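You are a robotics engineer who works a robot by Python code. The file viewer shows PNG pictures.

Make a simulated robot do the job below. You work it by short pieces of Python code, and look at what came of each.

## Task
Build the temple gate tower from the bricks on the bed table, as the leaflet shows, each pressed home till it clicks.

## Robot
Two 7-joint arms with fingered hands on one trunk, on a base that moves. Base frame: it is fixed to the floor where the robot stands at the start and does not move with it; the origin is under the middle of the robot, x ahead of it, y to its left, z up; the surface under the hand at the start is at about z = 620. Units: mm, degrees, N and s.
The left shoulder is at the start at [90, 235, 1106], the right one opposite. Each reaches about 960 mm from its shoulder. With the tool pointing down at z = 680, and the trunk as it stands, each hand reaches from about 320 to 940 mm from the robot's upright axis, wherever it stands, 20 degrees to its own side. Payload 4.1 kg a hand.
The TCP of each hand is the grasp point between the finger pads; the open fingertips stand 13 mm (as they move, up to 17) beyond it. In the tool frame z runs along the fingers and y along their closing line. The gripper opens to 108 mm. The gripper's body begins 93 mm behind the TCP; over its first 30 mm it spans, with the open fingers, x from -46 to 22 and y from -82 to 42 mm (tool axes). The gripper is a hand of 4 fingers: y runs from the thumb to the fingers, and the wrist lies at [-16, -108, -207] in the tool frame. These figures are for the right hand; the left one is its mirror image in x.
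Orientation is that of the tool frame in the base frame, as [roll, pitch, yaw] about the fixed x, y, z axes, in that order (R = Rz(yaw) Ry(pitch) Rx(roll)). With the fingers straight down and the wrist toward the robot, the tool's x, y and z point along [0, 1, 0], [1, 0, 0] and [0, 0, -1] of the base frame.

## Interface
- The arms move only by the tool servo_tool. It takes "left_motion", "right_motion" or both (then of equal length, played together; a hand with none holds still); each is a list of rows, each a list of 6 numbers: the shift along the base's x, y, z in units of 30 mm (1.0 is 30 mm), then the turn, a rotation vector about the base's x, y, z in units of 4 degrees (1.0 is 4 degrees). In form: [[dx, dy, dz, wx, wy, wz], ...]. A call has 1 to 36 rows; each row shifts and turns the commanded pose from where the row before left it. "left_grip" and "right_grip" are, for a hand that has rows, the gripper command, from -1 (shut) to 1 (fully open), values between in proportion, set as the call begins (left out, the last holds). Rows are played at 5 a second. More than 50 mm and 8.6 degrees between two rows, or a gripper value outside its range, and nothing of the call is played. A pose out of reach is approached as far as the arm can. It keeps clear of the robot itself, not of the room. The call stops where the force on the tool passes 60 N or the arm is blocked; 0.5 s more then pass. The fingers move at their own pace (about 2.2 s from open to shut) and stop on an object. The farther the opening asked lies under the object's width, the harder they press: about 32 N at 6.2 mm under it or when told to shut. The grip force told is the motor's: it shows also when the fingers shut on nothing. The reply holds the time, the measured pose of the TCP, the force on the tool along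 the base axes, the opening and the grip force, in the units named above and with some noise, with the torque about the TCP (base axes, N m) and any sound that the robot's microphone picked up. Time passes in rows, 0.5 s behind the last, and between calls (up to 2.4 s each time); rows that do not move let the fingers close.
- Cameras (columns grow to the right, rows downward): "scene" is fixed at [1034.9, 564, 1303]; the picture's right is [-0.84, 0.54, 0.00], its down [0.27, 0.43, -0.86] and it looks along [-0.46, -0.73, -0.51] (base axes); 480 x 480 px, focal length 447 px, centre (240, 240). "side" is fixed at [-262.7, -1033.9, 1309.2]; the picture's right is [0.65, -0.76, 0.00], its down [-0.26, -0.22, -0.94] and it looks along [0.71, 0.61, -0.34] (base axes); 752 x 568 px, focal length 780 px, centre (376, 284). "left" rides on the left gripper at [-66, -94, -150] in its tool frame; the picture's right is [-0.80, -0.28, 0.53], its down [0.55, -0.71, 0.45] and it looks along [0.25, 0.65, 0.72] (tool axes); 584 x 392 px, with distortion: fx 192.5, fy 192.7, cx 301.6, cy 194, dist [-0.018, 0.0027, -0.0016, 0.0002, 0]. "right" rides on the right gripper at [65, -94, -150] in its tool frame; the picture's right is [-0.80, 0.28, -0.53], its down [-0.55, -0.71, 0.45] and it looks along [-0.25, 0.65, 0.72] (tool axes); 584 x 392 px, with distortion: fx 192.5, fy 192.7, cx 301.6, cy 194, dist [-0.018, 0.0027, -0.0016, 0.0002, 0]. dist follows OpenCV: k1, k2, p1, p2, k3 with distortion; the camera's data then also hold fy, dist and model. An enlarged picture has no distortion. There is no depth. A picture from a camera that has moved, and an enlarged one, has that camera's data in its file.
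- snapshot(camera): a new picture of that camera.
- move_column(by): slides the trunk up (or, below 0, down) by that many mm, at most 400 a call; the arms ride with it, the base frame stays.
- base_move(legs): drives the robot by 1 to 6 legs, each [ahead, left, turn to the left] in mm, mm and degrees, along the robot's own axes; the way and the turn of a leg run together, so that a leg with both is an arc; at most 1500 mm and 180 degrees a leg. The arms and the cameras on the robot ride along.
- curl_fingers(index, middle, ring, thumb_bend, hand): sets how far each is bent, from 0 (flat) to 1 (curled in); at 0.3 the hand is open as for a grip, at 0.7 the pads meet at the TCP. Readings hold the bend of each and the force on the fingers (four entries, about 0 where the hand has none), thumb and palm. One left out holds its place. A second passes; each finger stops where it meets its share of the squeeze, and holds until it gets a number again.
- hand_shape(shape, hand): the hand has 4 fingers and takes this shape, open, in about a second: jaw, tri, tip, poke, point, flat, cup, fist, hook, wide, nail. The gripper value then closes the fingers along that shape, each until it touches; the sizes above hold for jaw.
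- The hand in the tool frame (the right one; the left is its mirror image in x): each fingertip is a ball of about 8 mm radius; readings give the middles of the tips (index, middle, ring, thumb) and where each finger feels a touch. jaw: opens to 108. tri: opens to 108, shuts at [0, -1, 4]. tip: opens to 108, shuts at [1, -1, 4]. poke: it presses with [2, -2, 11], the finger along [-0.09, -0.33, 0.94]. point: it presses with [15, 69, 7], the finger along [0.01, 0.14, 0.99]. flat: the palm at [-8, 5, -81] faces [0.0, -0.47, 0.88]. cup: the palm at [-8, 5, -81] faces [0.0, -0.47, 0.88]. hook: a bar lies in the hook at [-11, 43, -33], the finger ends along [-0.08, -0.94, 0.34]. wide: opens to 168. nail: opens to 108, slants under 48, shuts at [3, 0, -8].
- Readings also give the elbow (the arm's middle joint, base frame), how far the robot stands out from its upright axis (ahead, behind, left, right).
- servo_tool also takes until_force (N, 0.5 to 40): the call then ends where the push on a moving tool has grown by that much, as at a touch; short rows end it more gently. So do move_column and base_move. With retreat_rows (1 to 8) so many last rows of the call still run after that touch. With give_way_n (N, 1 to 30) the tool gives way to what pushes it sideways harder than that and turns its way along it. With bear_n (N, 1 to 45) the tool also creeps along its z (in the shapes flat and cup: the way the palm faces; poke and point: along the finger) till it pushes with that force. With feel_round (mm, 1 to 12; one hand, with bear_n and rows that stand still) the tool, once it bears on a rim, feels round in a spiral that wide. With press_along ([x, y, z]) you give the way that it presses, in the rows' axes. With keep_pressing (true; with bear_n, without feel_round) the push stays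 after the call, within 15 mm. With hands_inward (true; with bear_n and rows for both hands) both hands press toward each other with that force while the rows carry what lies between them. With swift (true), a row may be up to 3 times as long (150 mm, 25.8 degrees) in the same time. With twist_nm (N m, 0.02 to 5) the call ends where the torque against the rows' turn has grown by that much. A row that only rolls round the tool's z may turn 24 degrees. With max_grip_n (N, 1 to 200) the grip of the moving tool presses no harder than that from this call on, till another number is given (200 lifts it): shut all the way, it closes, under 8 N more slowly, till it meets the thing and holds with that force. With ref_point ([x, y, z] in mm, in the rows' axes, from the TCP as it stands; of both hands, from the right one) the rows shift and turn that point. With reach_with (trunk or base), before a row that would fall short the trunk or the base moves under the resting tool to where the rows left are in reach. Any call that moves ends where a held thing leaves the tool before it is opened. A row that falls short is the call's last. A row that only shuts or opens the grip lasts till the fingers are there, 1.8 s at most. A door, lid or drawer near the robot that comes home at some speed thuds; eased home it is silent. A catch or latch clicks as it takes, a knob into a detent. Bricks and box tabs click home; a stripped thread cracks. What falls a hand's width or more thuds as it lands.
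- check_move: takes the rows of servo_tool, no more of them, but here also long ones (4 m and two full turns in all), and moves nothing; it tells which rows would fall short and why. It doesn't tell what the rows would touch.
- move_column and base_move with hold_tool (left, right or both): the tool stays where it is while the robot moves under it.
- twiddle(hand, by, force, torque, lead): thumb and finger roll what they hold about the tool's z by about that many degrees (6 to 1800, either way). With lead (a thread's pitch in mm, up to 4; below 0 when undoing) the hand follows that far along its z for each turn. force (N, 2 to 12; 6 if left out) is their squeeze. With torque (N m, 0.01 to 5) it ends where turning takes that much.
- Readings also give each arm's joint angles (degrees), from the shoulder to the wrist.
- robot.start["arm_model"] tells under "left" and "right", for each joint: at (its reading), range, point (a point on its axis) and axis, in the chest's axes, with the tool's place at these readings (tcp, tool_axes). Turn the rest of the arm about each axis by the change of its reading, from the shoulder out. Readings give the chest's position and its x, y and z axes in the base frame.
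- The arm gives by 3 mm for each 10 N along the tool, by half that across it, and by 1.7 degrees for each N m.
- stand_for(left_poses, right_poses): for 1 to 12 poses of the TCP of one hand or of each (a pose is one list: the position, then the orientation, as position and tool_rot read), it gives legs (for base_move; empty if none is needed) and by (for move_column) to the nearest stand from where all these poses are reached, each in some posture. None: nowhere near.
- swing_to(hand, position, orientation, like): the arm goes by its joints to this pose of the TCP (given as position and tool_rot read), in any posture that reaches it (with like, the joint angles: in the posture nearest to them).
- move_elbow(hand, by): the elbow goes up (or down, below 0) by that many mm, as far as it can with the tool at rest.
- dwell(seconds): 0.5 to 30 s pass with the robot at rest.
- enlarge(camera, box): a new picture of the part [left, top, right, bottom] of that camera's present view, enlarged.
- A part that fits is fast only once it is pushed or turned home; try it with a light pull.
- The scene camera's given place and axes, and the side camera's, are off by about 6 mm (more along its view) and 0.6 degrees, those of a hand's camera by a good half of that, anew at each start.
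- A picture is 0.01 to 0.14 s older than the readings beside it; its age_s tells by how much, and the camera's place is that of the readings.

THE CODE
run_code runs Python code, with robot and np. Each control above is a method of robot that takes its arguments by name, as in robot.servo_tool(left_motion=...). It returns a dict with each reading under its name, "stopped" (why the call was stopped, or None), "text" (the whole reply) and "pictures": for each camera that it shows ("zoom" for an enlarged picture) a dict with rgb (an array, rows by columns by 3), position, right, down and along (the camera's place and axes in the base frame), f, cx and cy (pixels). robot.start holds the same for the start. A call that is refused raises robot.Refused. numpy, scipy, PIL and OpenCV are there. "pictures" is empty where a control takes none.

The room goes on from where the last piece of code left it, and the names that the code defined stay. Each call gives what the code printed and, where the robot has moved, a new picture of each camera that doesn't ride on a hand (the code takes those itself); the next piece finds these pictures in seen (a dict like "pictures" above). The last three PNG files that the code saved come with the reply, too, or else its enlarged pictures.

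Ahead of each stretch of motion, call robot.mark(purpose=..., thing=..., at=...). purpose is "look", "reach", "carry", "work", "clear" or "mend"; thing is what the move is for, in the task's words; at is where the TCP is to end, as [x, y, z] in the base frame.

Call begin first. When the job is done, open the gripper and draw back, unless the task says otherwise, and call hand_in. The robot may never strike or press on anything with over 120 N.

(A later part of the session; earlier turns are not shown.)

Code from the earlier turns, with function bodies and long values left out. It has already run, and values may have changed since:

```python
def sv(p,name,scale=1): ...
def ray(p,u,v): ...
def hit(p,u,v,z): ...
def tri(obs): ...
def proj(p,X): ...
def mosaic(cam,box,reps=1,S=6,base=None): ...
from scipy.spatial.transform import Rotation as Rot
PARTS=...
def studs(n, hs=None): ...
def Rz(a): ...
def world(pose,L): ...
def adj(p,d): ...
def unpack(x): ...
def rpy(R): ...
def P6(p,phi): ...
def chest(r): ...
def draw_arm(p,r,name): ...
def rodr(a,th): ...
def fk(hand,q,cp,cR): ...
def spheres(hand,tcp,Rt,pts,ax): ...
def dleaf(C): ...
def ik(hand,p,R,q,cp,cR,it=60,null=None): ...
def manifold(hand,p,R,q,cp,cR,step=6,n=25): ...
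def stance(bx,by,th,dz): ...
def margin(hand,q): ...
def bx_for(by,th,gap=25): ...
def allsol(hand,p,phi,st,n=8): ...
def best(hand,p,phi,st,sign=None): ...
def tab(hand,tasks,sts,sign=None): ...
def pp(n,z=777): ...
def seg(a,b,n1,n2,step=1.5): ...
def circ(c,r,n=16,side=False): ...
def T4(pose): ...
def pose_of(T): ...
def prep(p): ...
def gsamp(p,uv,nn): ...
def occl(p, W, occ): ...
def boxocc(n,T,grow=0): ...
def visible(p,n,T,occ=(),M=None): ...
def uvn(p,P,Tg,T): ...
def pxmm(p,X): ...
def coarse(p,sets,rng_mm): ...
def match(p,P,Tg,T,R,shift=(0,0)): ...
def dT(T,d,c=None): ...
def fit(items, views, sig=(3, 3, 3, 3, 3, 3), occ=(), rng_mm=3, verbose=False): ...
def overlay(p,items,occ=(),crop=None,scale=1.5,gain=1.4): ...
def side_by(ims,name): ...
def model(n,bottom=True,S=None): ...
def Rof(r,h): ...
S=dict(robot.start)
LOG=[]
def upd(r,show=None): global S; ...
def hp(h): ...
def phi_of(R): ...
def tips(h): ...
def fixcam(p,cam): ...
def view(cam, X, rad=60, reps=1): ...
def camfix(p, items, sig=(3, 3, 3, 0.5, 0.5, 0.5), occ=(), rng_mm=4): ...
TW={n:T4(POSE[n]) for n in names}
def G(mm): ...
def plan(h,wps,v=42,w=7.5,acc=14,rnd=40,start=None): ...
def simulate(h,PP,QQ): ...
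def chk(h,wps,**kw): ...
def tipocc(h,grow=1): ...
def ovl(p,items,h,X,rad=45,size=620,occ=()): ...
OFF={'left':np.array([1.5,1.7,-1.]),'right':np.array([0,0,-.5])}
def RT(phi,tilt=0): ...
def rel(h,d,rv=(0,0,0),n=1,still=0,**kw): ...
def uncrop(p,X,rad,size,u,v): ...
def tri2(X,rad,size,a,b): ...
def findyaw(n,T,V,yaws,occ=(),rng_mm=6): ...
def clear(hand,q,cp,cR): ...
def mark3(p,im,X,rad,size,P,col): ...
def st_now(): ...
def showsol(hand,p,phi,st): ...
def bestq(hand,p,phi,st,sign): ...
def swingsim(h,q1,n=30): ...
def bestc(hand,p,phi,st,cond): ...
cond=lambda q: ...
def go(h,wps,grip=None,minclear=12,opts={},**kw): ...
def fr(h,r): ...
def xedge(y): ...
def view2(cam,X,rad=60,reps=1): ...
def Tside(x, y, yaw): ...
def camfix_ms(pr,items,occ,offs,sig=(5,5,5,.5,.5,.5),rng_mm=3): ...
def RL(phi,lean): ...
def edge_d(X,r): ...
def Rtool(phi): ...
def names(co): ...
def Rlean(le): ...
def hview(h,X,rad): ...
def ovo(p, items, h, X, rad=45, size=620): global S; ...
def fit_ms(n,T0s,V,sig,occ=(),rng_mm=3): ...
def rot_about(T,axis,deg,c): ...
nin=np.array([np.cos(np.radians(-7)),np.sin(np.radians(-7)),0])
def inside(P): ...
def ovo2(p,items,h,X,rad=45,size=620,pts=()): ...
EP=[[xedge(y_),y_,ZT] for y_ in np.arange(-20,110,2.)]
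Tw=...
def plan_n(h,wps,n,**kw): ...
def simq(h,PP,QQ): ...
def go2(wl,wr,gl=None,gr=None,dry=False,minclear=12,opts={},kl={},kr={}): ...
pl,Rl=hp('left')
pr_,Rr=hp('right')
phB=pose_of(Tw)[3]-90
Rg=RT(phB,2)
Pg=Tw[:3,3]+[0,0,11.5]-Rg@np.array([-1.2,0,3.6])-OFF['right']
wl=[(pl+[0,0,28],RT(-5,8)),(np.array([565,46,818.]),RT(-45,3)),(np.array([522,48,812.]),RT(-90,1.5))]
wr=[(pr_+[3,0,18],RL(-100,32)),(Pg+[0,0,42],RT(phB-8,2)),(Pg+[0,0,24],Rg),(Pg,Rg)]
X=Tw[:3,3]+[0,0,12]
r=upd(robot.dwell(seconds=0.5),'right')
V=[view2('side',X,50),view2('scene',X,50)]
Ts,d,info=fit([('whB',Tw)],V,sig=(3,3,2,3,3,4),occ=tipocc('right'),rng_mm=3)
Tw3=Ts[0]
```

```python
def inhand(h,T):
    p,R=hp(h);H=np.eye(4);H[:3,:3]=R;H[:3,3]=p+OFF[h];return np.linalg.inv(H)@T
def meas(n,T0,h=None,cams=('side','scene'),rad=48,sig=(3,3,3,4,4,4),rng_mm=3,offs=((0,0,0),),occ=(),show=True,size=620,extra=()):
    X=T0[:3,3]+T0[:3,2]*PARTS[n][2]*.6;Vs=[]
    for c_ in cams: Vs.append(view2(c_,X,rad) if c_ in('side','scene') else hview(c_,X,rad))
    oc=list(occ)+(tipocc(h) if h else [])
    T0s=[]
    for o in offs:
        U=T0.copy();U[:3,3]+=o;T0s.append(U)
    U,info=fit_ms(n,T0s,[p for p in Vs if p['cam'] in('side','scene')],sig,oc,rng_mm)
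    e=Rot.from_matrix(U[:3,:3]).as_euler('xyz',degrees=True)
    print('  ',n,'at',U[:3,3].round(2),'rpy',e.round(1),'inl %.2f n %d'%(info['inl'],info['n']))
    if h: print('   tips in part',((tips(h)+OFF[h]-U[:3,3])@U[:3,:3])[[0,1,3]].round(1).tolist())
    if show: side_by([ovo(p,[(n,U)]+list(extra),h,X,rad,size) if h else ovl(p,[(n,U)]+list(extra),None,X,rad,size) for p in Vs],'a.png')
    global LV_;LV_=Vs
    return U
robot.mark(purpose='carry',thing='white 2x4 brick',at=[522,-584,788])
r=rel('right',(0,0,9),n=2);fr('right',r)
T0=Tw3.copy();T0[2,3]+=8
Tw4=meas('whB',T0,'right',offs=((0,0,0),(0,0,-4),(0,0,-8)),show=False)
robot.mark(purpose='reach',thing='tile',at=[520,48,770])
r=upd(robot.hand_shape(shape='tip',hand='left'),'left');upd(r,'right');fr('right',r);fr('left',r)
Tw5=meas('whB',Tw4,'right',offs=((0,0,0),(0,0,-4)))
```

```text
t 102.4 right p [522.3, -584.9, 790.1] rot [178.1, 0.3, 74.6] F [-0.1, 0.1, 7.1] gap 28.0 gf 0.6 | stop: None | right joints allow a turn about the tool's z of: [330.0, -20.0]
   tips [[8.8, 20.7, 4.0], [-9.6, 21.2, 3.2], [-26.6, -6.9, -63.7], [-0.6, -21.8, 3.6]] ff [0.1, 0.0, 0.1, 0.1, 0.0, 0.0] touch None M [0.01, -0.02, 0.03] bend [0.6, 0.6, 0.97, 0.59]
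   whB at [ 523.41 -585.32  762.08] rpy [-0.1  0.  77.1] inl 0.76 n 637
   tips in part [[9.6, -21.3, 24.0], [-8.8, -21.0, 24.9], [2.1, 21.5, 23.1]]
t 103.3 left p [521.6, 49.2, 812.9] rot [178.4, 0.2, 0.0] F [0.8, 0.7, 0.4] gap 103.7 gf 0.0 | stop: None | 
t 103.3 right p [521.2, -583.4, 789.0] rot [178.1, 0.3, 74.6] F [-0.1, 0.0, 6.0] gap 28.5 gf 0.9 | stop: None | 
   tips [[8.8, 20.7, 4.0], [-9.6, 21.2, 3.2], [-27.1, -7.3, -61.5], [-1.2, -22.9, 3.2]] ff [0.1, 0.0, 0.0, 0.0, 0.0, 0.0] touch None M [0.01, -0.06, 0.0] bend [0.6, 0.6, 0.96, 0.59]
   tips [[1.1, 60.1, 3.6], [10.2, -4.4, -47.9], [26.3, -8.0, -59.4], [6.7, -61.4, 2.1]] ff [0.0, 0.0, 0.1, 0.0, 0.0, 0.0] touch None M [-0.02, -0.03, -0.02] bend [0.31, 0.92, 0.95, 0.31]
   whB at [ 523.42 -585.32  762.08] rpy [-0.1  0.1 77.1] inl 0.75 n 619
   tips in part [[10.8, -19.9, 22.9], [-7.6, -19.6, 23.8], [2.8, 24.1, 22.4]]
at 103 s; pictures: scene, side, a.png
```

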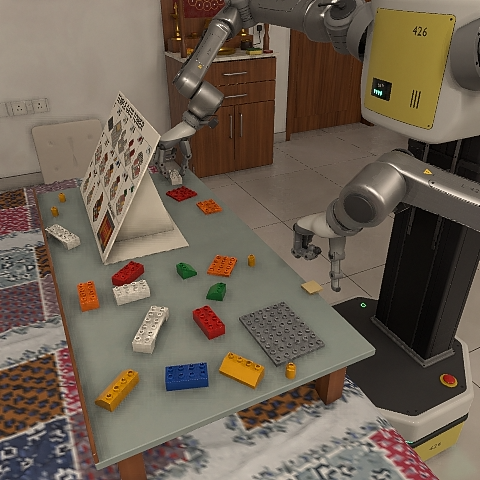

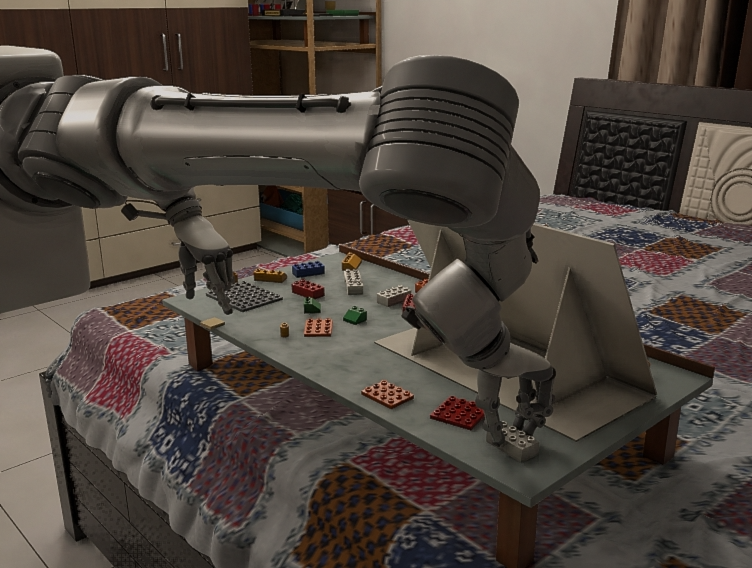

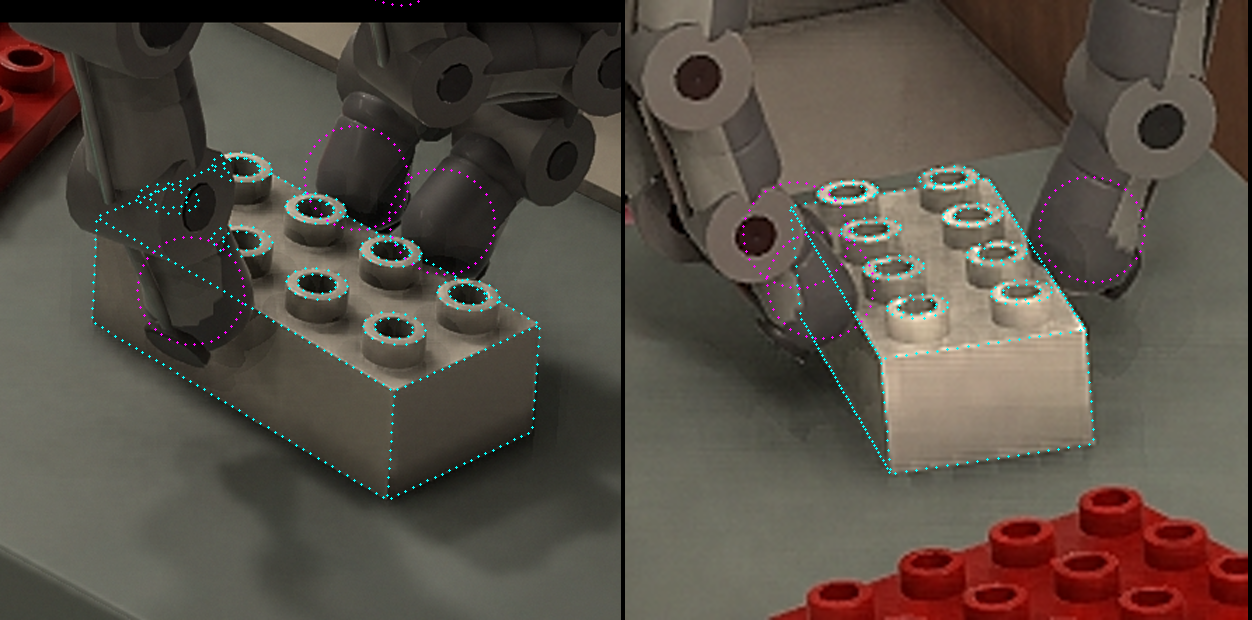

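```python
r=upd(robot.dwell(seconds=0.5),'right');fr('right',r);print(r['right_mean force'],r['left_mean force'])
X=Tw5[:3,3]+[0,0,22]
V=[view('scene',np.array([X+[0,0,25],X-[0,0,25]]),38,3),hview('right',X,45)]
side_by([ovl(V[0],[],None,X,36,900),ovl(V[1],[],None,X,45,900)],'a.png')
for L in LOG:
    if 'right_ft_force' in L and L['t']>70: print(L['t'],L['right_position'],L['right_ft_force'],L['right_moment'],L['right_finger_gap'],L['right_grip_force'],L['right_finger forces'],L.get('right_mean force'))
```

```text
t 103.8 right p [521.2, -583.4, 789.0] rot [178.1, 0.3, 74.6] F [0.4, 0.1, 2.7] gap 28.5 gf 0.8 | stop: None | 
   tips [[8.8, 20.7, 4.0], [-9.6, 21.2, 3.2], [-27.1, -7.3, -61.5], [-1.2, -22.9, 3.2]] ff [0.0, 0.0, 0.0, 0.1, 0.0, 0.0] touch None M [-0.03, 0.05, 0.03] bend [0.6, 0.6, 0.96, 0.59]
[0.15, 0.04, 4.02] [0.32, 0.39, -0.24]
71.7 [491.6, -584.4, 781.3] [0.3, -0.6, 4.7] [-0.1, -0.02, 0.04] 54.9 2.0 [0.0, 0.0, 0.0, 0.0, 0.0, 0.1] [-0.02, -0.83, 2.67]
72.9 [491.6, -585.7, 783.3] [-0.7, -1.0, 5.7] [-0.2, 0.1, -0.01] 42.6 25.3 [0.0, 0.1, 0.1, 0.0, 0.0, 0.0] [-0.17, -1.13, 3.42]
74.0 [492.3, -585.8, 805.7] [0.4, -0.4, -0.7] [0.0, -0.04, -0.05] 39.8 25.3 [16.2, 12.2, 0.0, 0.0, 28.3, 0.1] None
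75.1 [492.1, -585.9, 805.3] [-1.0, 0.5, -0.3] [0.0, -0.02, 0.0] 45.3 8.3 [8.3, 4.9, 0.0, 0.1, 13.2, 0.1] [0.09, -0.13, 0.07]
76.2 [492.1, -585.9, 805.4] [0.0, -0.5, 0.9] [0.01, 0.02, -0.01] 46.3 3.3 [5.0, 2.7, 0.0, 0.0, 7.6, 0.1] [-0.03, -0.1, -0.22]
77.3 [492.1, -585.9, 805.3] [-0.4, 0.0, -0.2] [-0.01, -0.03, -0.02] 45.7 2.9 [5.0, 2.4, 0.0, 0.1, 7.4, 0.0] None
78.7 [492.0, -585.9, 805.3] [0.2, -0.4, -0.6] [0.02, -0.01, 0.0] 45.0 3.4 [0.0, 0.0, 0.0, 0.0, 0.1, 0.0] [0.07, -0.2, -0.12]
79.8 [491.0, -586.7, 797.2] [-0.8, 0.1, 3.3] [0.0, -0.04, -0.03] 46.1 3.9 [3.8, 0.3, 0.0, 0.0, 4.2, 0.0] None
80.7 [491.6, -585.7, 795.3] [-0.9, 0.5, 0.8] [0.01, -0.01, 0.02] 88.2 0.2 [0.0, 0.0, 0.0, 0.0, 0.0, 0.0] [-0.13, -0.12, 1.84]
81.6 [491.8, -585.8, 795.3] [0.7, 0.4, 0.7] [-0.01, -0.01, 0.02] 100.1 0.0 [0.0, 0.1, 0.1, 0.1, 0.0, 0.0] None
87.9 [487.2, -579.6, 784.2] [0.2, -0.3, -0.6] [-0.03, 0.03, -0.02] 73.8 0.0 [0.0, 0.1, 0.0, 0.0, 0.1, 0.0] None
88.5 [493.3, -579.2, 783.0] [-0.7, -0.6, -0.6] [-0.02, 0.02, 0.01] 73.8 0.1 [0.1, 0.0, 0.0, 0.0, 0.1, 0.0] None
89.8 [493.8, -579.0, 784.4] [-1.9, -0.3, 5.7] [-0.06, 0.0, -0.08] 58.7 0.0 [0.0, 0.0, 0.0, 0.1, 0.0, 0.0] [-0.55, -0.2, 1.74]
90.3 [494.0, -578.7, 784.3] [0.1, 0.7, 2.7] [0.02, 0.04, 0.02] 58.2 4.8 [0.3, 0.0, 0.0, 0.0, 0.3, 0.0] [-1.59, -0.06, 4.7]
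91.2 [494.1, -579.4, 799.6] [0.3, 0.0, -1.2] [-0.01, -0.01, 0.02] 53.0 7.9 [5.2, 0.1, 0.1, 0.0, 5.2, 0.0] None
93.3 [494.3, -579.5, 799.9] [-0.3, -0.6, 0.2] [-0.03, 0.01, -0.02] 52.2 8.1 [7.4, 0.0, 0.1, 0.1, 7.2, 0.0] None
94.5 [494.3, -579.2, 800.0] [0.3, -0.5, -0.9] [-0.01, 0.02, -0.01] 24.1 0.0 [0.0, 0.1, 0.0, 0.0, 0.0, 0.0] [-0.05, 0.18, 0.82]
96.1 [494.3, -579.3, 800.0] [0.7, 0.1, 0.4] [-0.02, -0.02, -0.03] 102.5 0.1 [0.0, 0.0, 0.0, 0.0, 0.0, 0.0] None
100.0 [520.5, -583.9, 778.1] [-1.1, -0.6, 4.0] [0.0, 0.12, 0.01] 50.3 0.2 [0.1, 0.0, 0.0, 0.0, 0.0, 0.0] None
100.0 [520.5, -583.9, 778.1] [-1.1, -0.6, 4.0] [0.0, 0.12, 0.01] 50.3 0.2 [0.1, 0.0, 0.0, 0.0, 0.0, 0.0] None
101.0 [522.7, -584.4, 779.3] [-0.7, -0.2, -0.1] [-0.02, 0.01, -0.03] 31.8 0.1 [0.1, 0.0, 0.1, 0.0, 0.0, 0.0] [-0.15, 0.09, -0.07]
101.5 [521.4, -584.3, 779.3] [0.5, 0.4, 3.2] [0.01, -0.02, -0.03] 29.4 1.2 [0.1, 0.0, 0.0, 0.0, 0.0, 0.0] [0.28, 0.25, 1.32]
102.4 [522.3, -584.9, 790.1] [-0.1, 0.1, 7.1] [0.01, -0.02, 0.03] 28.0 0.6 [0.1, 0.0, 0.1, 0.1, 0.0, 0.0] None
103.3 [521.2, -583.4, 789.0] [-0.1, 0.0, 6.0] [0.01, -0.06, 0.0] 28.5 0.9 [0.1, 0.0, 0.0, 0.0, 0.0, 0.0] None
103.3 [521.2, -583.4, 789.0] [-0.1, 0.0, 6.0] [0.01, -0.06, 0.0] 28.5 0.9 [0.1, 0.0, 0.0, 0.0, 0.0, 0.0] None
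103.8 [521.2, -583.4, 789.0] [0.4, 0.1, 2.7] [-0.03, 0.05, 0.03] 28.5 0.8 [0.0, 0.0, 0.0, 0.1, 0.0, 0.0] [0.15, 0.04, 4.02]
at 104 s; pictures: scene, side, a.png
```

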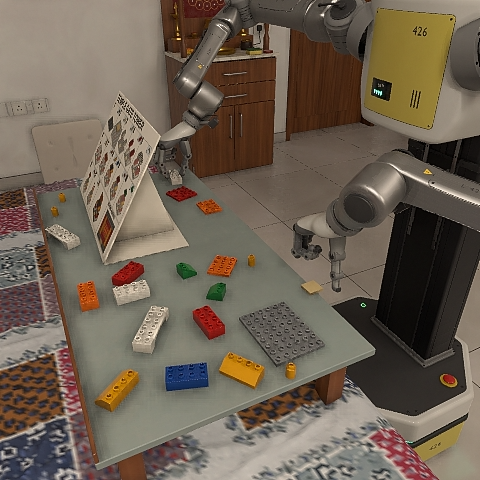

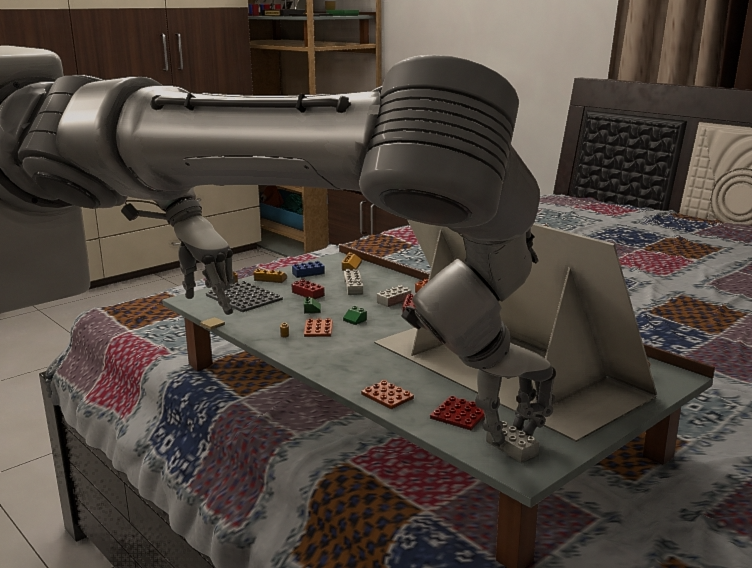

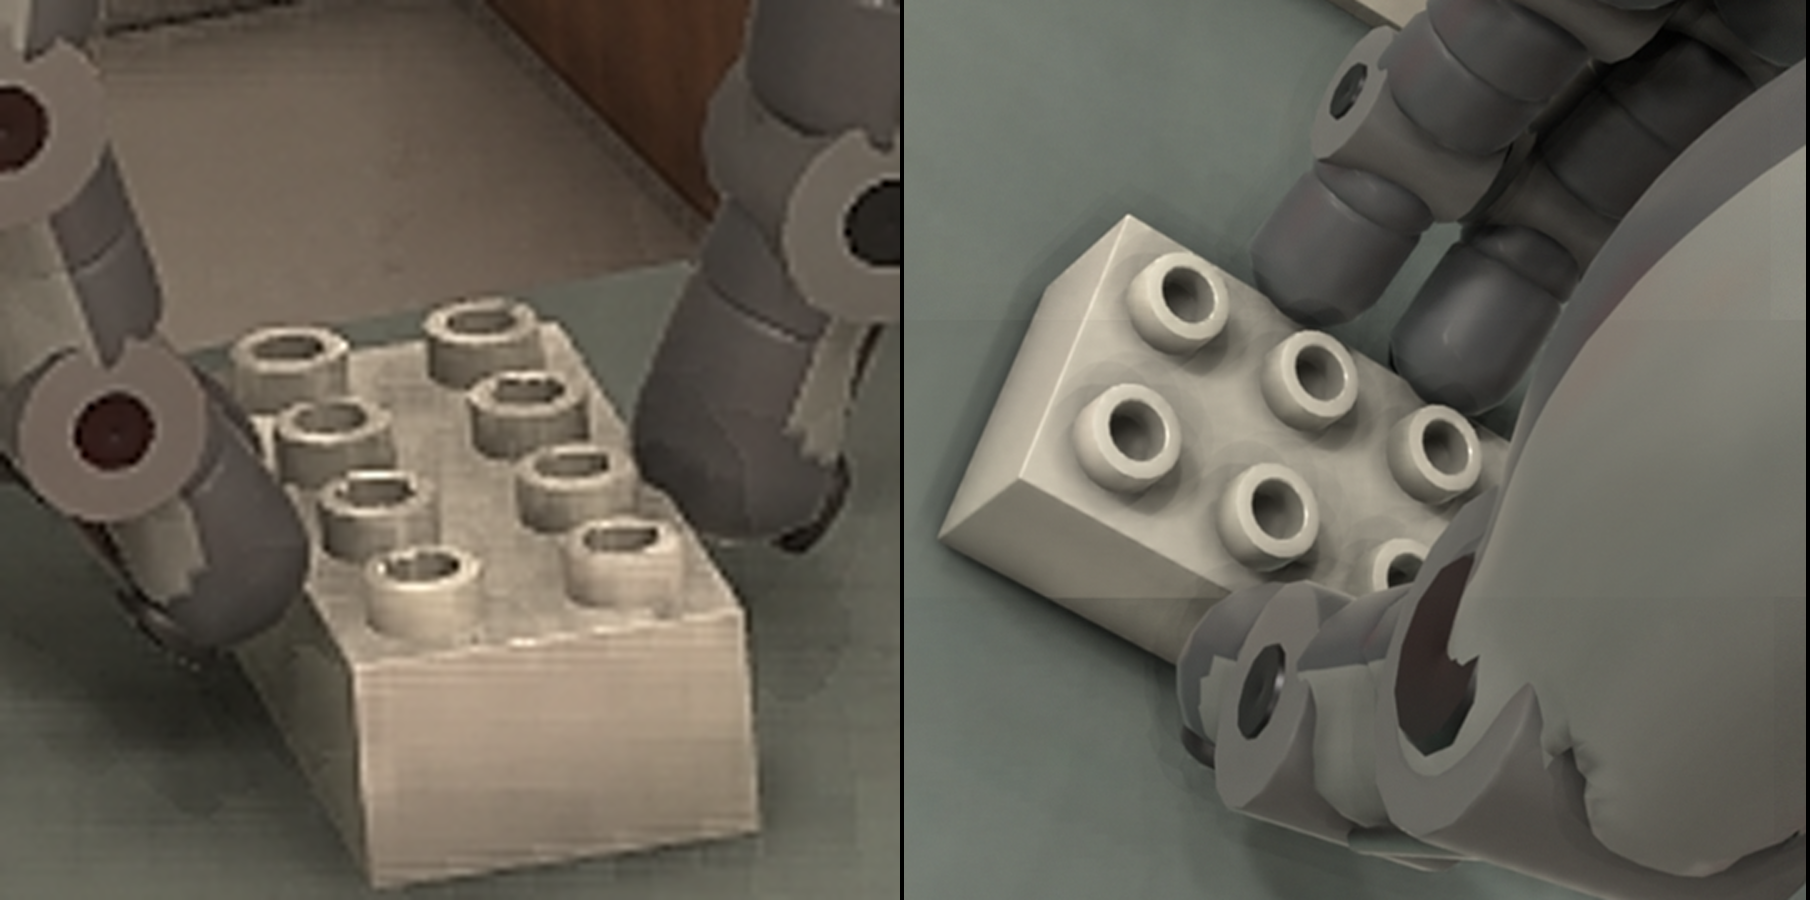

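```python
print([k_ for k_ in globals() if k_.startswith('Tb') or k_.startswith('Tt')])
for L in LOG:
    if 'right_fingertips' in L and 70<L['t']<80:
        f_=np.array(L['right_fingertips']);print(L['t'],'sep',round((f_[0,1]+f_[1,1])/2-f_[3,1],1),f_[[0,1,3]].tolist(),L['right_finger forces'],L.get('right_touch'),L['right_bend'])
for k_ in ('Tb0','Tb1','Tb2','Tb3'):
    if k_ in globals(): print(k_,globals()[k_][:3,3].round(1),Rot.from_matrix(globals()[k_][:3,:3]).as_euler('xyz',degrees=True).round(1))
print()
for L in LOG:
    if 'left_fingertips' in L and L['t']<72 and L['left_finger_gap']<45:
        f_=np.array(L['left_fingertips']);print(L['t'],L['left_shape'],'z',L['left_position'][2],'sep',round(f_[0,1]-f_[3,1],1),'gf',L['left_grip_force'],'F',L['left_ft_force'],L['left_finger forces'][:5],L.get('left_touch'),f_[[0,3]].tolist())
```

```text
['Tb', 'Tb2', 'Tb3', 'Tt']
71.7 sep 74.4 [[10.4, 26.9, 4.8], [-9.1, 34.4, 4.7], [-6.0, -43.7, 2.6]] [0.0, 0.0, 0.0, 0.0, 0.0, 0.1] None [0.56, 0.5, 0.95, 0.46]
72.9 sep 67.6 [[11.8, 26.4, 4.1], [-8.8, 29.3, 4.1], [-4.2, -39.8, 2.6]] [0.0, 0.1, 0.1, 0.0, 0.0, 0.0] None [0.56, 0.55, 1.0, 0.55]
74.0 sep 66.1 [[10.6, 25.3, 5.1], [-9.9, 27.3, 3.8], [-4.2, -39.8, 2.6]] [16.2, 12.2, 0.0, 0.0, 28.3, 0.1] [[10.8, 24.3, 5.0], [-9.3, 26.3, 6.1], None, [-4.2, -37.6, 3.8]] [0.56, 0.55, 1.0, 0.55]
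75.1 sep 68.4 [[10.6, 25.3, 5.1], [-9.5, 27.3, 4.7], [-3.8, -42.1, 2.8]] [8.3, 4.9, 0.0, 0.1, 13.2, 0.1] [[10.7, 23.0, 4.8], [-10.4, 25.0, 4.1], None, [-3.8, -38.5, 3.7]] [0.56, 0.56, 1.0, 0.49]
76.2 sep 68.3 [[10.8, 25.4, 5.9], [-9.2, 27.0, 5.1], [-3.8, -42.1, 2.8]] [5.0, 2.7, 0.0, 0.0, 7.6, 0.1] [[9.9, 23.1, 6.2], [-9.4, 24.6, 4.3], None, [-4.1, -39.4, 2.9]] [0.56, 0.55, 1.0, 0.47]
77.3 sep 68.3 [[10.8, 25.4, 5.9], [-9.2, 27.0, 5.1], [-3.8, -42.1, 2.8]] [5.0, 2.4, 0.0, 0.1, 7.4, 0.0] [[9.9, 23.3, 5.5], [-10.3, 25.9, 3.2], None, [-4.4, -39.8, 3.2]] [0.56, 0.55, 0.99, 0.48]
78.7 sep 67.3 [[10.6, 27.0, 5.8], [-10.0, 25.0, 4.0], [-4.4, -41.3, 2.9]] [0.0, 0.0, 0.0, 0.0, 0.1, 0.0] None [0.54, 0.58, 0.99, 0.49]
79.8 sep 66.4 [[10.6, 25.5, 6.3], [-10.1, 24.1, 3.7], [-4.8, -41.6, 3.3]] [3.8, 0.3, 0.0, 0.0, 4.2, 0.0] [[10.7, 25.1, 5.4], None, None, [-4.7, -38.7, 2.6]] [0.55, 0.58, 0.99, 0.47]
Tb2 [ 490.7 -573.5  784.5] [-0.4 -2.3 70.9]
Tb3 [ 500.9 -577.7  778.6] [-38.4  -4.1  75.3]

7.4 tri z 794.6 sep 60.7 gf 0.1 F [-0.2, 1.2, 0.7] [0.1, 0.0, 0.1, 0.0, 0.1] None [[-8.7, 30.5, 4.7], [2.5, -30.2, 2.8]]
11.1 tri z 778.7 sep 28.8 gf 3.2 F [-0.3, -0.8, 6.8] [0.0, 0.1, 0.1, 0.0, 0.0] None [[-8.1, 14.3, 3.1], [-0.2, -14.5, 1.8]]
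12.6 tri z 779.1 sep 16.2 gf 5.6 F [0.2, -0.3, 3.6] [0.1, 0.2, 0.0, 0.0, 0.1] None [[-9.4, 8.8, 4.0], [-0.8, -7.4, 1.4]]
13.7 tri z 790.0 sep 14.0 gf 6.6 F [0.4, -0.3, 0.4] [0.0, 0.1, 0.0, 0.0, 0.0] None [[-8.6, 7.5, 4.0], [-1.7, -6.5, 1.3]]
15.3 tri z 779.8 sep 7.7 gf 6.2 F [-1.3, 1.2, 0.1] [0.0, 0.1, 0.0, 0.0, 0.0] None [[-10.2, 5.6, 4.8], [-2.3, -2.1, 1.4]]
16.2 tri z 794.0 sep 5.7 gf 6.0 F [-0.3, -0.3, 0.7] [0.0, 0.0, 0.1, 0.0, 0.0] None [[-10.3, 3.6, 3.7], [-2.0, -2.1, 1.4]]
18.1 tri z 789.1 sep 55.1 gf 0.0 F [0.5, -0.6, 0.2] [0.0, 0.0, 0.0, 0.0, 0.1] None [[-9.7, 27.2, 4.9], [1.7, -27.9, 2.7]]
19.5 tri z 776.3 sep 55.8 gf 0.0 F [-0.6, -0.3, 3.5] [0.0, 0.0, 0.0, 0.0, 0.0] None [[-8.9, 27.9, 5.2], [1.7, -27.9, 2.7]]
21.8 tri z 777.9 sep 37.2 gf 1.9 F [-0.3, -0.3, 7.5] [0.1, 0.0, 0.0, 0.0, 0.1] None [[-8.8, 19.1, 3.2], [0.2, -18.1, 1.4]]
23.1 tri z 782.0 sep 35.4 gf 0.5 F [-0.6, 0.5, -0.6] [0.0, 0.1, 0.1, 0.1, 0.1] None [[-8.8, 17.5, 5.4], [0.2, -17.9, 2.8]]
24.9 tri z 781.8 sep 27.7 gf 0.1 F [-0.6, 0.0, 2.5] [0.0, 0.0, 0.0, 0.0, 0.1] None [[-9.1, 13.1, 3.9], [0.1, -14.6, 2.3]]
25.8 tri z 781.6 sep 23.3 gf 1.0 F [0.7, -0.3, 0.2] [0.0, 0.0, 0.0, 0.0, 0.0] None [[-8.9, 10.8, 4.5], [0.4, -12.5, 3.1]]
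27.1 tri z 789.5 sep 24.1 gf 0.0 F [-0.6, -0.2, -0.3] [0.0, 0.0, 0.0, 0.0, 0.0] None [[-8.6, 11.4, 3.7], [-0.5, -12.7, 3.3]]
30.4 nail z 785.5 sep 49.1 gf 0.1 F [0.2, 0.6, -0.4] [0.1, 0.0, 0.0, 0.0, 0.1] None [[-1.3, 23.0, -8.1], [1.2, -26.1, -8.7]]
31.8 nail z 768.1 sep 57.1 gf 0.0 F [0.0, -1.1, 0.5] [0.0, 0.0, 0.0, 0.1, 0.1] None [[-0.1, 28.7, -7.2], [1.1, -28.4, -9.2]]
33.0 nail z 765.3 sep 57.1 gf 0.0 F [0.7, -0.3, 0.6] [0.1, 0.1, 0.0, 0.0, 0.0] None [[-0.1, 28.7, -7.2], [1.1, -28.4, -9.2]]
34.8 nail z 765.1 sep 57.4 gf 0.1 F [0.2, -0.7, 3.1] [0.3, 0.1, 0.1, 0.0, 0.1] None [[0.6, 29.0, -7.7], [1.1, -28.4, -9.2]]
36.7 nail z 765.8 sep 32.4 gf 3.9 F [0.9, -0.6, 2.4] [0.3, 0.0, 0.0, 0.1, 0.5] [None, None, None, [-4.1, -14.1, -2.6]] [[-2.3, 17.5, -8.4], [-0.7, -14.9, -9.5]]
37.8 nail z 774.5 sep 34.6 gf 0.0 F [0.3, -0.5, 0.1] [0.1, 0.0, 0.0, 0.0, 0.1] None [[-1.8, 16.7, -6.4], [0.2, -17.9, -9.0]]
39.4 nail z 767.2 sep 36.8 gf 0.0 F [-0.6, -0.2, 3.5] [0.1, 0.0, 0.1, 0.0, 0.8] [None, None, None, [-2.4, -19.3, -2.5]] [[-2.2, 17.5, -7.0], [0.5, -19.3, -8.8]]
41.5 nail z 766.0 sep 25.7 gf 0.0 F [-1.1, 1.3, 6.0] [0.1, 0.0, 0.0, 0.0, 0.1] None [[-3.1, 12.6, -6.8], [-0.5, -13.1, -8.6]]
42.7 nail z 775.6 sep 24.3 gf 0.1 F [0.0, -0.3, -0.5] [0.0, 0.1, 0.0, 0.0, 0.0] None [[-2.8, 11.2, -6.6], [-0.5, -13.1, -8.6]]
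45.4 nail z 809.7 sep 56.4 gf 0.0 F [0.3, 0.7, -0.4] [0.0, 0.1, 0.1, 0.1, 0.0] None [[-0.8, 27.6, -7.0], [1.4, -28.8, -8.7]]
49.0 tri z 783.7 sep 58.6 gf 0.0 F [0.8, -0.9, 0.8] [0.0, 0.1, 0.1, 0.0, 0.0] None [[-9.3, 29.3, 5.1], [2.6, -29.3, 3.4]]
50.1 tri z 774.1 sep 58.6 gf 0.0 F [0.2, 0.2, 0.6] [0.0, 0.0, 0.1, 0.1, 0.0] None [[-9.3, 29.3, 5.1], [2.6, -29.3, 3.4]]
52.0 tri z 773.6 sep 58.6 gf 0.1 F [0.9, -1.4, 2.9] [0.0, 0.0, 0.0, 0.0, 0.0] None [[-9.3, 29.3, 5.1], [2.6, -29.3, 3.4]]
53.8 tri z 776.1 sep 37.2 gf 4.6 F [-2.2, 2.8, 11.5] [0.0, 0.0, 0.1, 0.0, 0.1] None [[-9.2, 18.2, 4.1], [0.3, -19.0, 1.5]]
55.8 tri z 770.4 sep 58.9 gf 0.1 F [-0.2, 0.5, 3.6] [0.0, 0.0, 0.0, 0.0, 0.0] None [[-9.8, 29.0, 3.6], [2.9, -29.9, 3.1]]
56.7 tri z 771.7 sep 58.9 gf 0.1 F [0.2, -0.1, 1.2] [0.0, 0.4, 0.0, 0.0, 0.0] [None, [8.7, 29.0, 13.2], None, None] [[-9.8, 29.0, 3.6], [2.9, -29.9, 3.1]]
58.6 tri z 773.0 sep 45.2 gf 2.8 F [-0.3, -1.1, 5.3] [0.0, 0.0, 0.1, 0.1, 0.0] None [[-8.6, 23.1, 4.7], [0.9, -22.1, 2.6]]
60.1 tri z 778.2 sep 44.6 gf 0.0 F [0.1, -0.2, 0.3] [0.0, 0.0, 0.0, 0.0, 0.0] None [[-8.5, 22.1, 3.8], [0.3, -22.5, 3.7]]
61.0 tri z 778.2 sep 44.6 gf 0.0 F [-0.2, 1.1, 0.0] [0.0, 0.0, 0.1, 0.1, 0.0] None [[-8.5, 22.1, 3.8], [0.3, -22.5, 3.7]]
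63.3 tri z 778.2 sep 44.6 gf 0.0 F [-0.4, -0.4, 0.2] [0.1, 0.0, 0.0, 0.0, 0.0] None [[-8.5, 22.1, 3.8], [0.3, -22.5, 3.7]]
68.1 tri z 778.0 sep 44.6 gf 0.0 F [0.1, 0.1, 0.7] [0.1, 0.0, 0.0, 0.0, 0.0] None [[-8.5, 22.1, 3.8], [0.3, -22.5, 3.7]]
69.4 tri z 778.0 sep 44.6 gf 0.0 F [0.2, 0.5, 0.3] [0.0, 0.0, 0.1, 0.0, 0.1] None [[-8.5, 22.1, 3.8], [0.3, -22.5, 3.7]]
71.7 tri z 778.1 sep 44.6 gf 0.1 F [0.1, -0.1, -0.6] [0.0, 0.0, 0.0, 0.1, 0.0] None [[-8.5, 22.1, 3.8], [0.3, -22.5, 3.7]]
at 104 s; pictures: none, as the robot has not moved
```

```python
Tw=Tw5;TW['whB']=Tw
robot.mark(purpose='mend',thing='white 2x4 brick',at=[522,-586,778])
r=rel('right',(0,0,0),n=1,right_grip=G(39),max_grip_n=20)
r=rel('right',(0.2,-1.2,-10.6),rv=(0,0,2.2),n=2);fr('right',r)
print(((tips('right')+OFF['right']-Tw[:3,3])@Tw[:3,:3]).round(1))
r=rel('right',(0,0,0),n=1,right_grip=-1,max_grip_n=20);fr('right',r)
Tw4=meas('whB',Tw,'right',show=False)
robot.mark(purpose='carry',thing='white 2x4 brick',at=[522,-586,790])
r=rel('right',(0,0,12),n=2);fr('right',r)
T0=Tw4.copy();T0[2,3]+=10
Tw5=meas('whB',T0,'right',offs=((0,0,0),(0,0,-4),(0,0,-8)),size=800)
```

```text
t 104.6 right p [521.7, -584.3, 788.2] rot [178.2, 0.2, 74.7] F [-0.4, 0.5, -0.2] gap 37.3 gf 0.0 | stop: None | right joints allow a turn about the tool's z of: [330.0, -20.0]
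t 105.6 right p [522.9, -585.8, 778.1] rot [177.9, 0.0, 77.3] F [-0.8, 0.0, 2.5] gap 37.6 gf 0.0 | stop: None | right joints allow a turn about the tool's z of: [330.0, -20.0]
   tips [[8.4, 25.7, 3.9], [-9.9, 27.7, 4.8], [-27.0, -7.6, -59.6], [-2.4, -27.5, 2.5]] ff [0.0, 0.0, 0.0, 0.0, 0.0, 0.0] touch None M [0.02, 0.11, 0.05] bend [0.56, 0.56, 0.95, 0.56]
[[  9.5 -26.7  12.4]
 [ -8.8 -28.8  11.6]
 [-26.1   8.7  74.7]
 [ -1.5  26.5  12. ]]
t 106.7 right p [522.4, -585.1, 780.4] rot [177.8, 0.1, 77.3] F [1.9, 1.3, 1.7] gap 15.8 gf 14.3 | stop: None | right joints allow a turn about the tool's z of: [330.0, -20.0]
   tips [[9.4, 15.6, 4.9], [-8.4, 16.5, 5.2], [-27.0, -7.6, -59.6], [-1.0, -21.9, 4.0]] ff [1.8, 1.0, 0.0, 0.0, 2.6, 0.0] touch [[9.7, 13.0, 4.7], [-10.3, 13.9, 5.2], None, [-1.1, -17.6, 4.5]] M [-0.04, 0.16, -0.01] bend [0.63, 0.62, 0.95, 0.63]
   whB at [ 523.2  -585.15  762.07] rpy [-0.   0.1 79.2] inl 0.73 n 520
   tips in part [[10.3, -16.6, 13.4], [-7.5, -16.9, 13.2], [1.2, 21.2, 12.9]]
t 107.6 right p [523.1, -585.3, 788.7] rot [177.9, 0.1, 77.2] F [-0.1, -0.3, -0.6] gap 15.0 gf 20.1 | stop: None | right joints allow a turn about the tool's z of: [330.0, -10.0]
   tips [[9.8, 14.9, 5.0], [-8.9, 16.1, 4.7], [-27.5, -7.1, -66.8], [-0.8, -20.3, 3.4]] ff [11.5, 10.1, 0.1, 0.0, 21.9, 0.1] touch [[10.5, 12.4, 4.8], [-11.6, 13.5, 8.1], None, [-1.0, -17.7, 3.2]] M [0.01, 0.01, 0.02] bend [0.64, 0.63, 1.0, 0.62]
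   whB at [ 521.33 -585.4   772.12] rpy [ 1.1 -0.4 80.2] inl 0.75 n 528
   tips in part [[11.0, -18.4, 11.8], [-7.7, -18.6, 12.3], [2.3, 17.3, 11.5]]
at 108 s; pictures: scene, side, a.png
```

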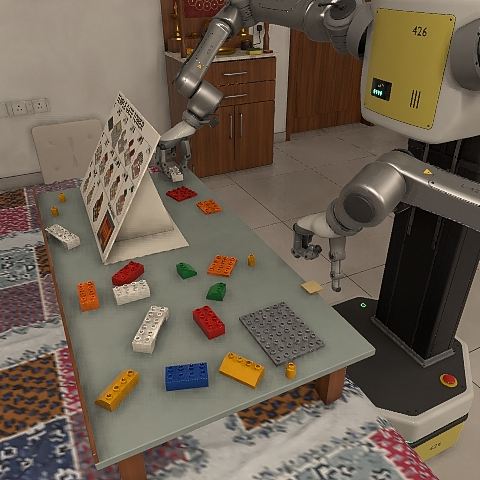

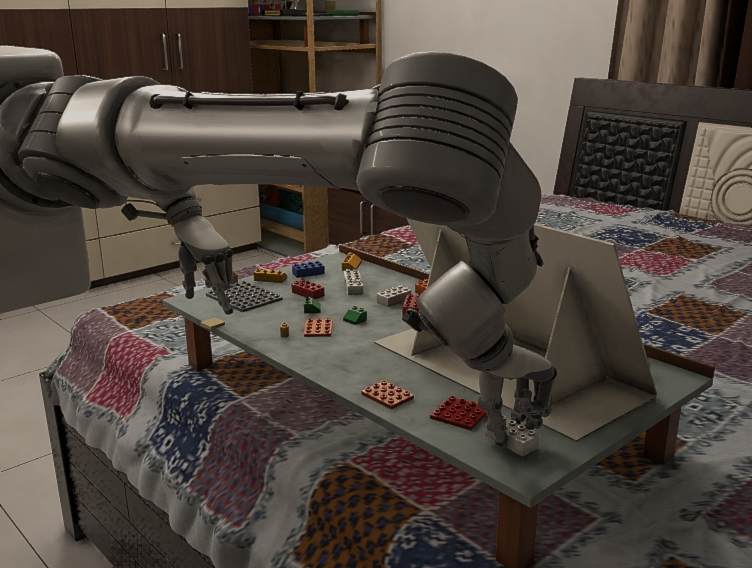

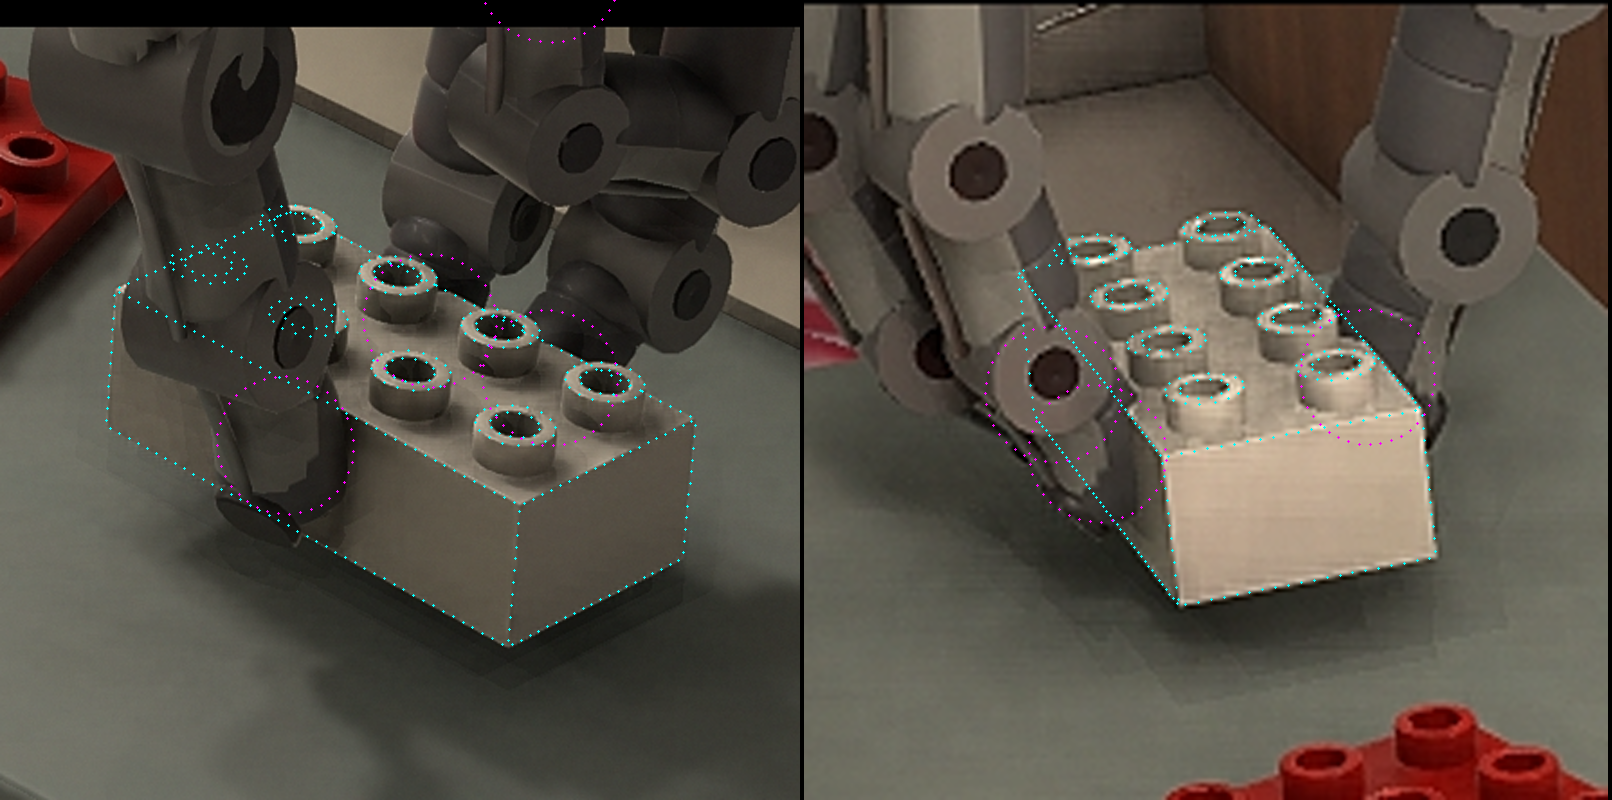

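```python
TW['whB']=Tw5;HB_=inhand('right',Tw5)
for L in LOG:
    if L.get('left_shape')=='nail': print(L['t'],L['left_position'],L['left_tool_rot'],'gap',L['left_finger_gap'],L['left_fingertips'][0],L['left_fingertips'][3],L['left_bend'],L['left_moment'],L['stopped'])
robot.mark(purpose='reach',thing='tile',at=[533,47,766])
r=upd(robot.hand_shape(shape='nail',hand='left'),'left');upd(r,'right');fr('right',r);fr('left',r)
Tw6=meas('whB',Tw5,'right',show=False)
```

```text
28.0 [550.7, 33.6, 789.5] [179.2, 0.0, 40.5] gap 101.0 [-1.3, 57.0, 3.4] [6.9, -58.2, 2.8] [0.33, 0.93, 0.95, 0.31] [0.03, -0.02, 0.01] None
30.4 [547.0, 29.6, 785.5] [-180.0, 0.1, 21.0] gap 34.1 [-1.3, 23.0, -8.1] [1.2, -26.1, -8.7] [0.65, 0.93, 0.95, 0.29] [-0.02, 0.01, -0.05] None
31.8 [549.4, 27.1, 768.1] [-180.0, 0.1, 21.0] gap 41.0 [-0.1, 28.7, -7.2] [1.1, -28.4, -9.2] [0.61, 0.93, 0.95, 0.29] [-0.01, -0.02, 0.0] None
33.0 [549.4, 26.5, 765.3] [179.9, 0.1, 21.0] gap 41.7 [-0.1, 28.7, -7.2] [1.1, -28.4, -9.2] [0.61, 0.93, 0.95, 0.29] [-0.01, 0.01, -0.02] None
34.8 [547.0, 27.5, 765.1] [179.9, 0.1, 21.0] gap 42.3 [0.6, 29.0, -7.7] [1.1, -28.4, -9.2] [0.6, 0.93, 0.95, 0.29] [-0.01, 0.03, 0.01] None
36.7 [547.0, 27.1, 765.8] [-180.0, 0.1, 21.0] gap 20.5 [-2.3, 17.5, -8.4] [-0.7, -14.9, -9.5] [0.71, 0.98, 1.0, 0.31] [0.04, 0.04, 0.02] None
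37.8 [546.9, 28.0, 774.5] [179.9, 0.1, 21.0] gap 18.5 [-1.8, 16.7, -6.4] [0.2, -17.9, -9.0] [0.71, 0.93, 0.95, 0.28] [-0.02, 0.02, 0.0] stopped in row 3 (left hand): the held thing left the tool; the commanded pose is now the measured one
39.4 [547.9, 28.4, 767.2] [-179.9, 0.1, 21.0] gap 19.6 [-2.2, 17.5, -7.0] [0.5, -19.3, -8.8] [0.71, 0.93, 0.95, 0.29] [0.05, 0.05, 0.02] None
41.5 [545.3, 33.2, 766.0] [-180.0, 0.1, 21.0] gap 9.7 [-3.1, 12.6, -6.8] [-0.5, -13.1, -8.6] [0.72, 0.93, 0.95, 0.3] [0.05, 0.05, -0.01] stopped in row 7 (left hand): the held thing left the tool; the commanded pose is now the measured one
42.7 [544.3, 33.3, 775.6] [179.9, 0.1, 21.0] gap 8.6 [-2.8, 11.2, -6.6] [-0.5, -13.1, -8.6] [0.72, 0.93, 0.95, 0.29] [0.0, 0.01, 0.02] None
45.4 [540.2, 41.7, 809.7] [175.0, -0.2, 78.1] gap 39.3 [-0.8, 27.6, -7.0] [1.4, -28.8, -8.7] [0.62, 0.93, 0.95, 0.27] [-0.01, 0.03, 0.0] None
t 108.5 left p [521.8, 48.9, 812.8] rot [178.5, 0.2, 0.0] F [0.3, 0.4, 0.0] gap 103.6 gf 0.1 | stop: None | 
t 108.5 right p [523.5, -585.4, 788.8] rot [177.9, 0.1, 77.2] F [0.6, 0.3, 0.0] gap 14.2 gf 19.6 | stop: None | 
   tips [[9.8, 14.9, 5.0], [-10.5, 15.7, 5.5], [-26.8, -3.3, -71.0], [-0.8, -20.3, 3.4]] ff [11.4, 9.8, 0.1, 0.0, 21.2, 0.1] touch [[9.7, 13.0, 4.4], [-10.5, 13.8, 8.2], None, [-0.2, -18.6, 2.7]] M [0.01, -0.01, -0.01] bend [0.64, 0.63, 1.0, 0.62]
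   tips [[1.1, 60.1, 3.6], [10.2, -3.9, -50.8], [26.3, -8.0, -59.4], [6.7, -61.4, 2.1]] ff [0.0, 0.0, 0.0, 0.1, 0.0, 0.0] touch None M [0.02, 0.0, 0.0] bend [0.31, 0.93, 0.95, 0.31]
   whB at [ 521.92 -585.58  772.09] rpy [ 1.1 -0.3 80. ] inl 0.71 n 538
   tips in part [[11.1, -18.2, 12.0], [-9.2, -18.0, 11.6], [2.3, 17.5, 11.6]]
at 108 s; pictures: scene, side, 883_zoom.png, 885_zoom.png
```

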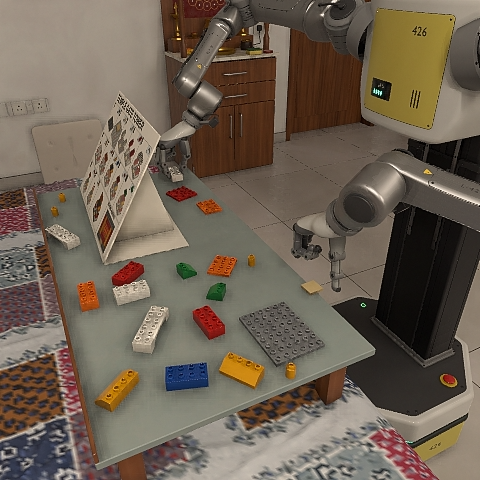

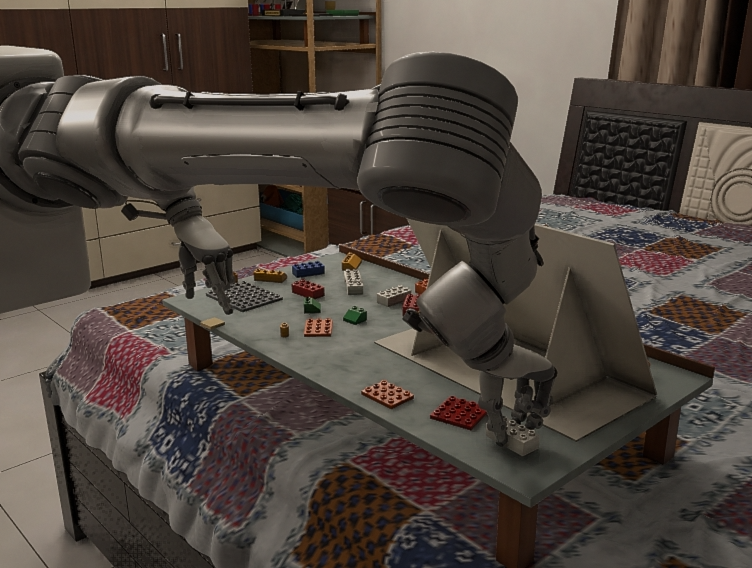

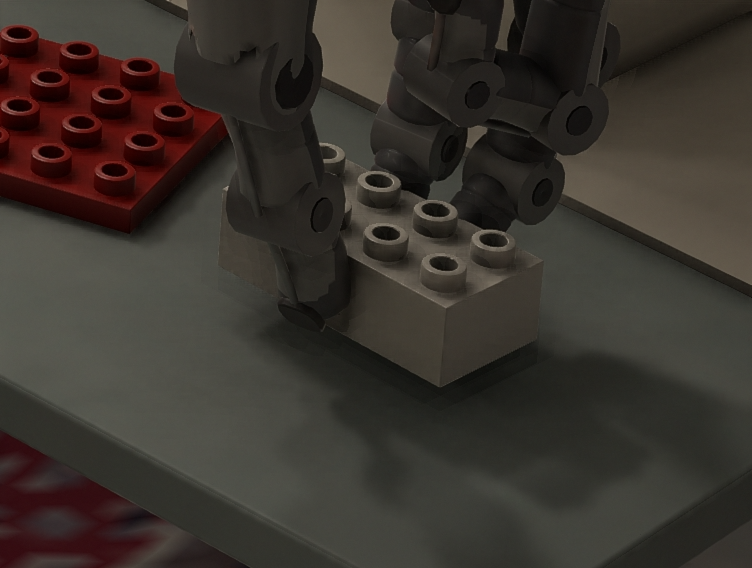

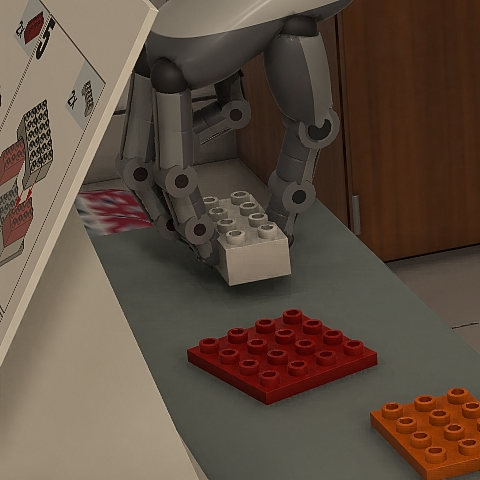

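```python
Tt=TW['tile']
Rg=RT(-90.3,0);Pg=Tt[:3,3]+1.0*nin-Rg@np.array([-1.2,.5,0])-OFF['left'];Pg[2]=769;print(Pg)
r=go('left',[(Pg+[0,0,22],Rg),(Pg,Rg)],grip=42,v=14,acc=8);fr('left',r)
X=Tt[:3,3]+[0,0,6]
V=[view2('side',X,42),view2('scene',X,42),hview('left',X,42)]
print(((tips('left')+OFF['left']-Tt[:3,3])@Tt[:3,:3]).round(1))
side_by([ovo2(p,[('tile',Tt)],'left',X,42,620,EP) for p in V],'a.png')
```

```text
[533.28  47.82 769.  ]
t 110.0 left p [532.9, 46.4, 767.7] rot [-180.0, 0.1, -0.5] F [0.3, 0.8, 0.2] gap 45.5 gf 4.0 | stop: None | left joints allow a turn about the tool's z of: [230.0, -140.0]
   err [0.38 1.42 1.3 ] q [22.0, 57.4, -43.5, 129.9, 70.2, -60.7, -24.2] clear 102 sim 100
   tips [[0.1, 29.4, -7.1], [10.2, -3.9, -50.8], [26.3, -8.0, -59.4], [2.2, -32.2, -9.1]] ff [0.0, 0.1, 0.0, 0.0, 0.0, 0.1] touch None M [-0.04, 0.01, -0.03] bend [0.61, 0.93, 0.95, 0.32]
[[-30.3  -3.3  12.1]
 [  3.4 -12.1  55.8]
 [  8.2 -28.1  64.3]
 [ 31.3  -2.7  14.1]]
at 110 s; pictures: scene, side, a.png
```

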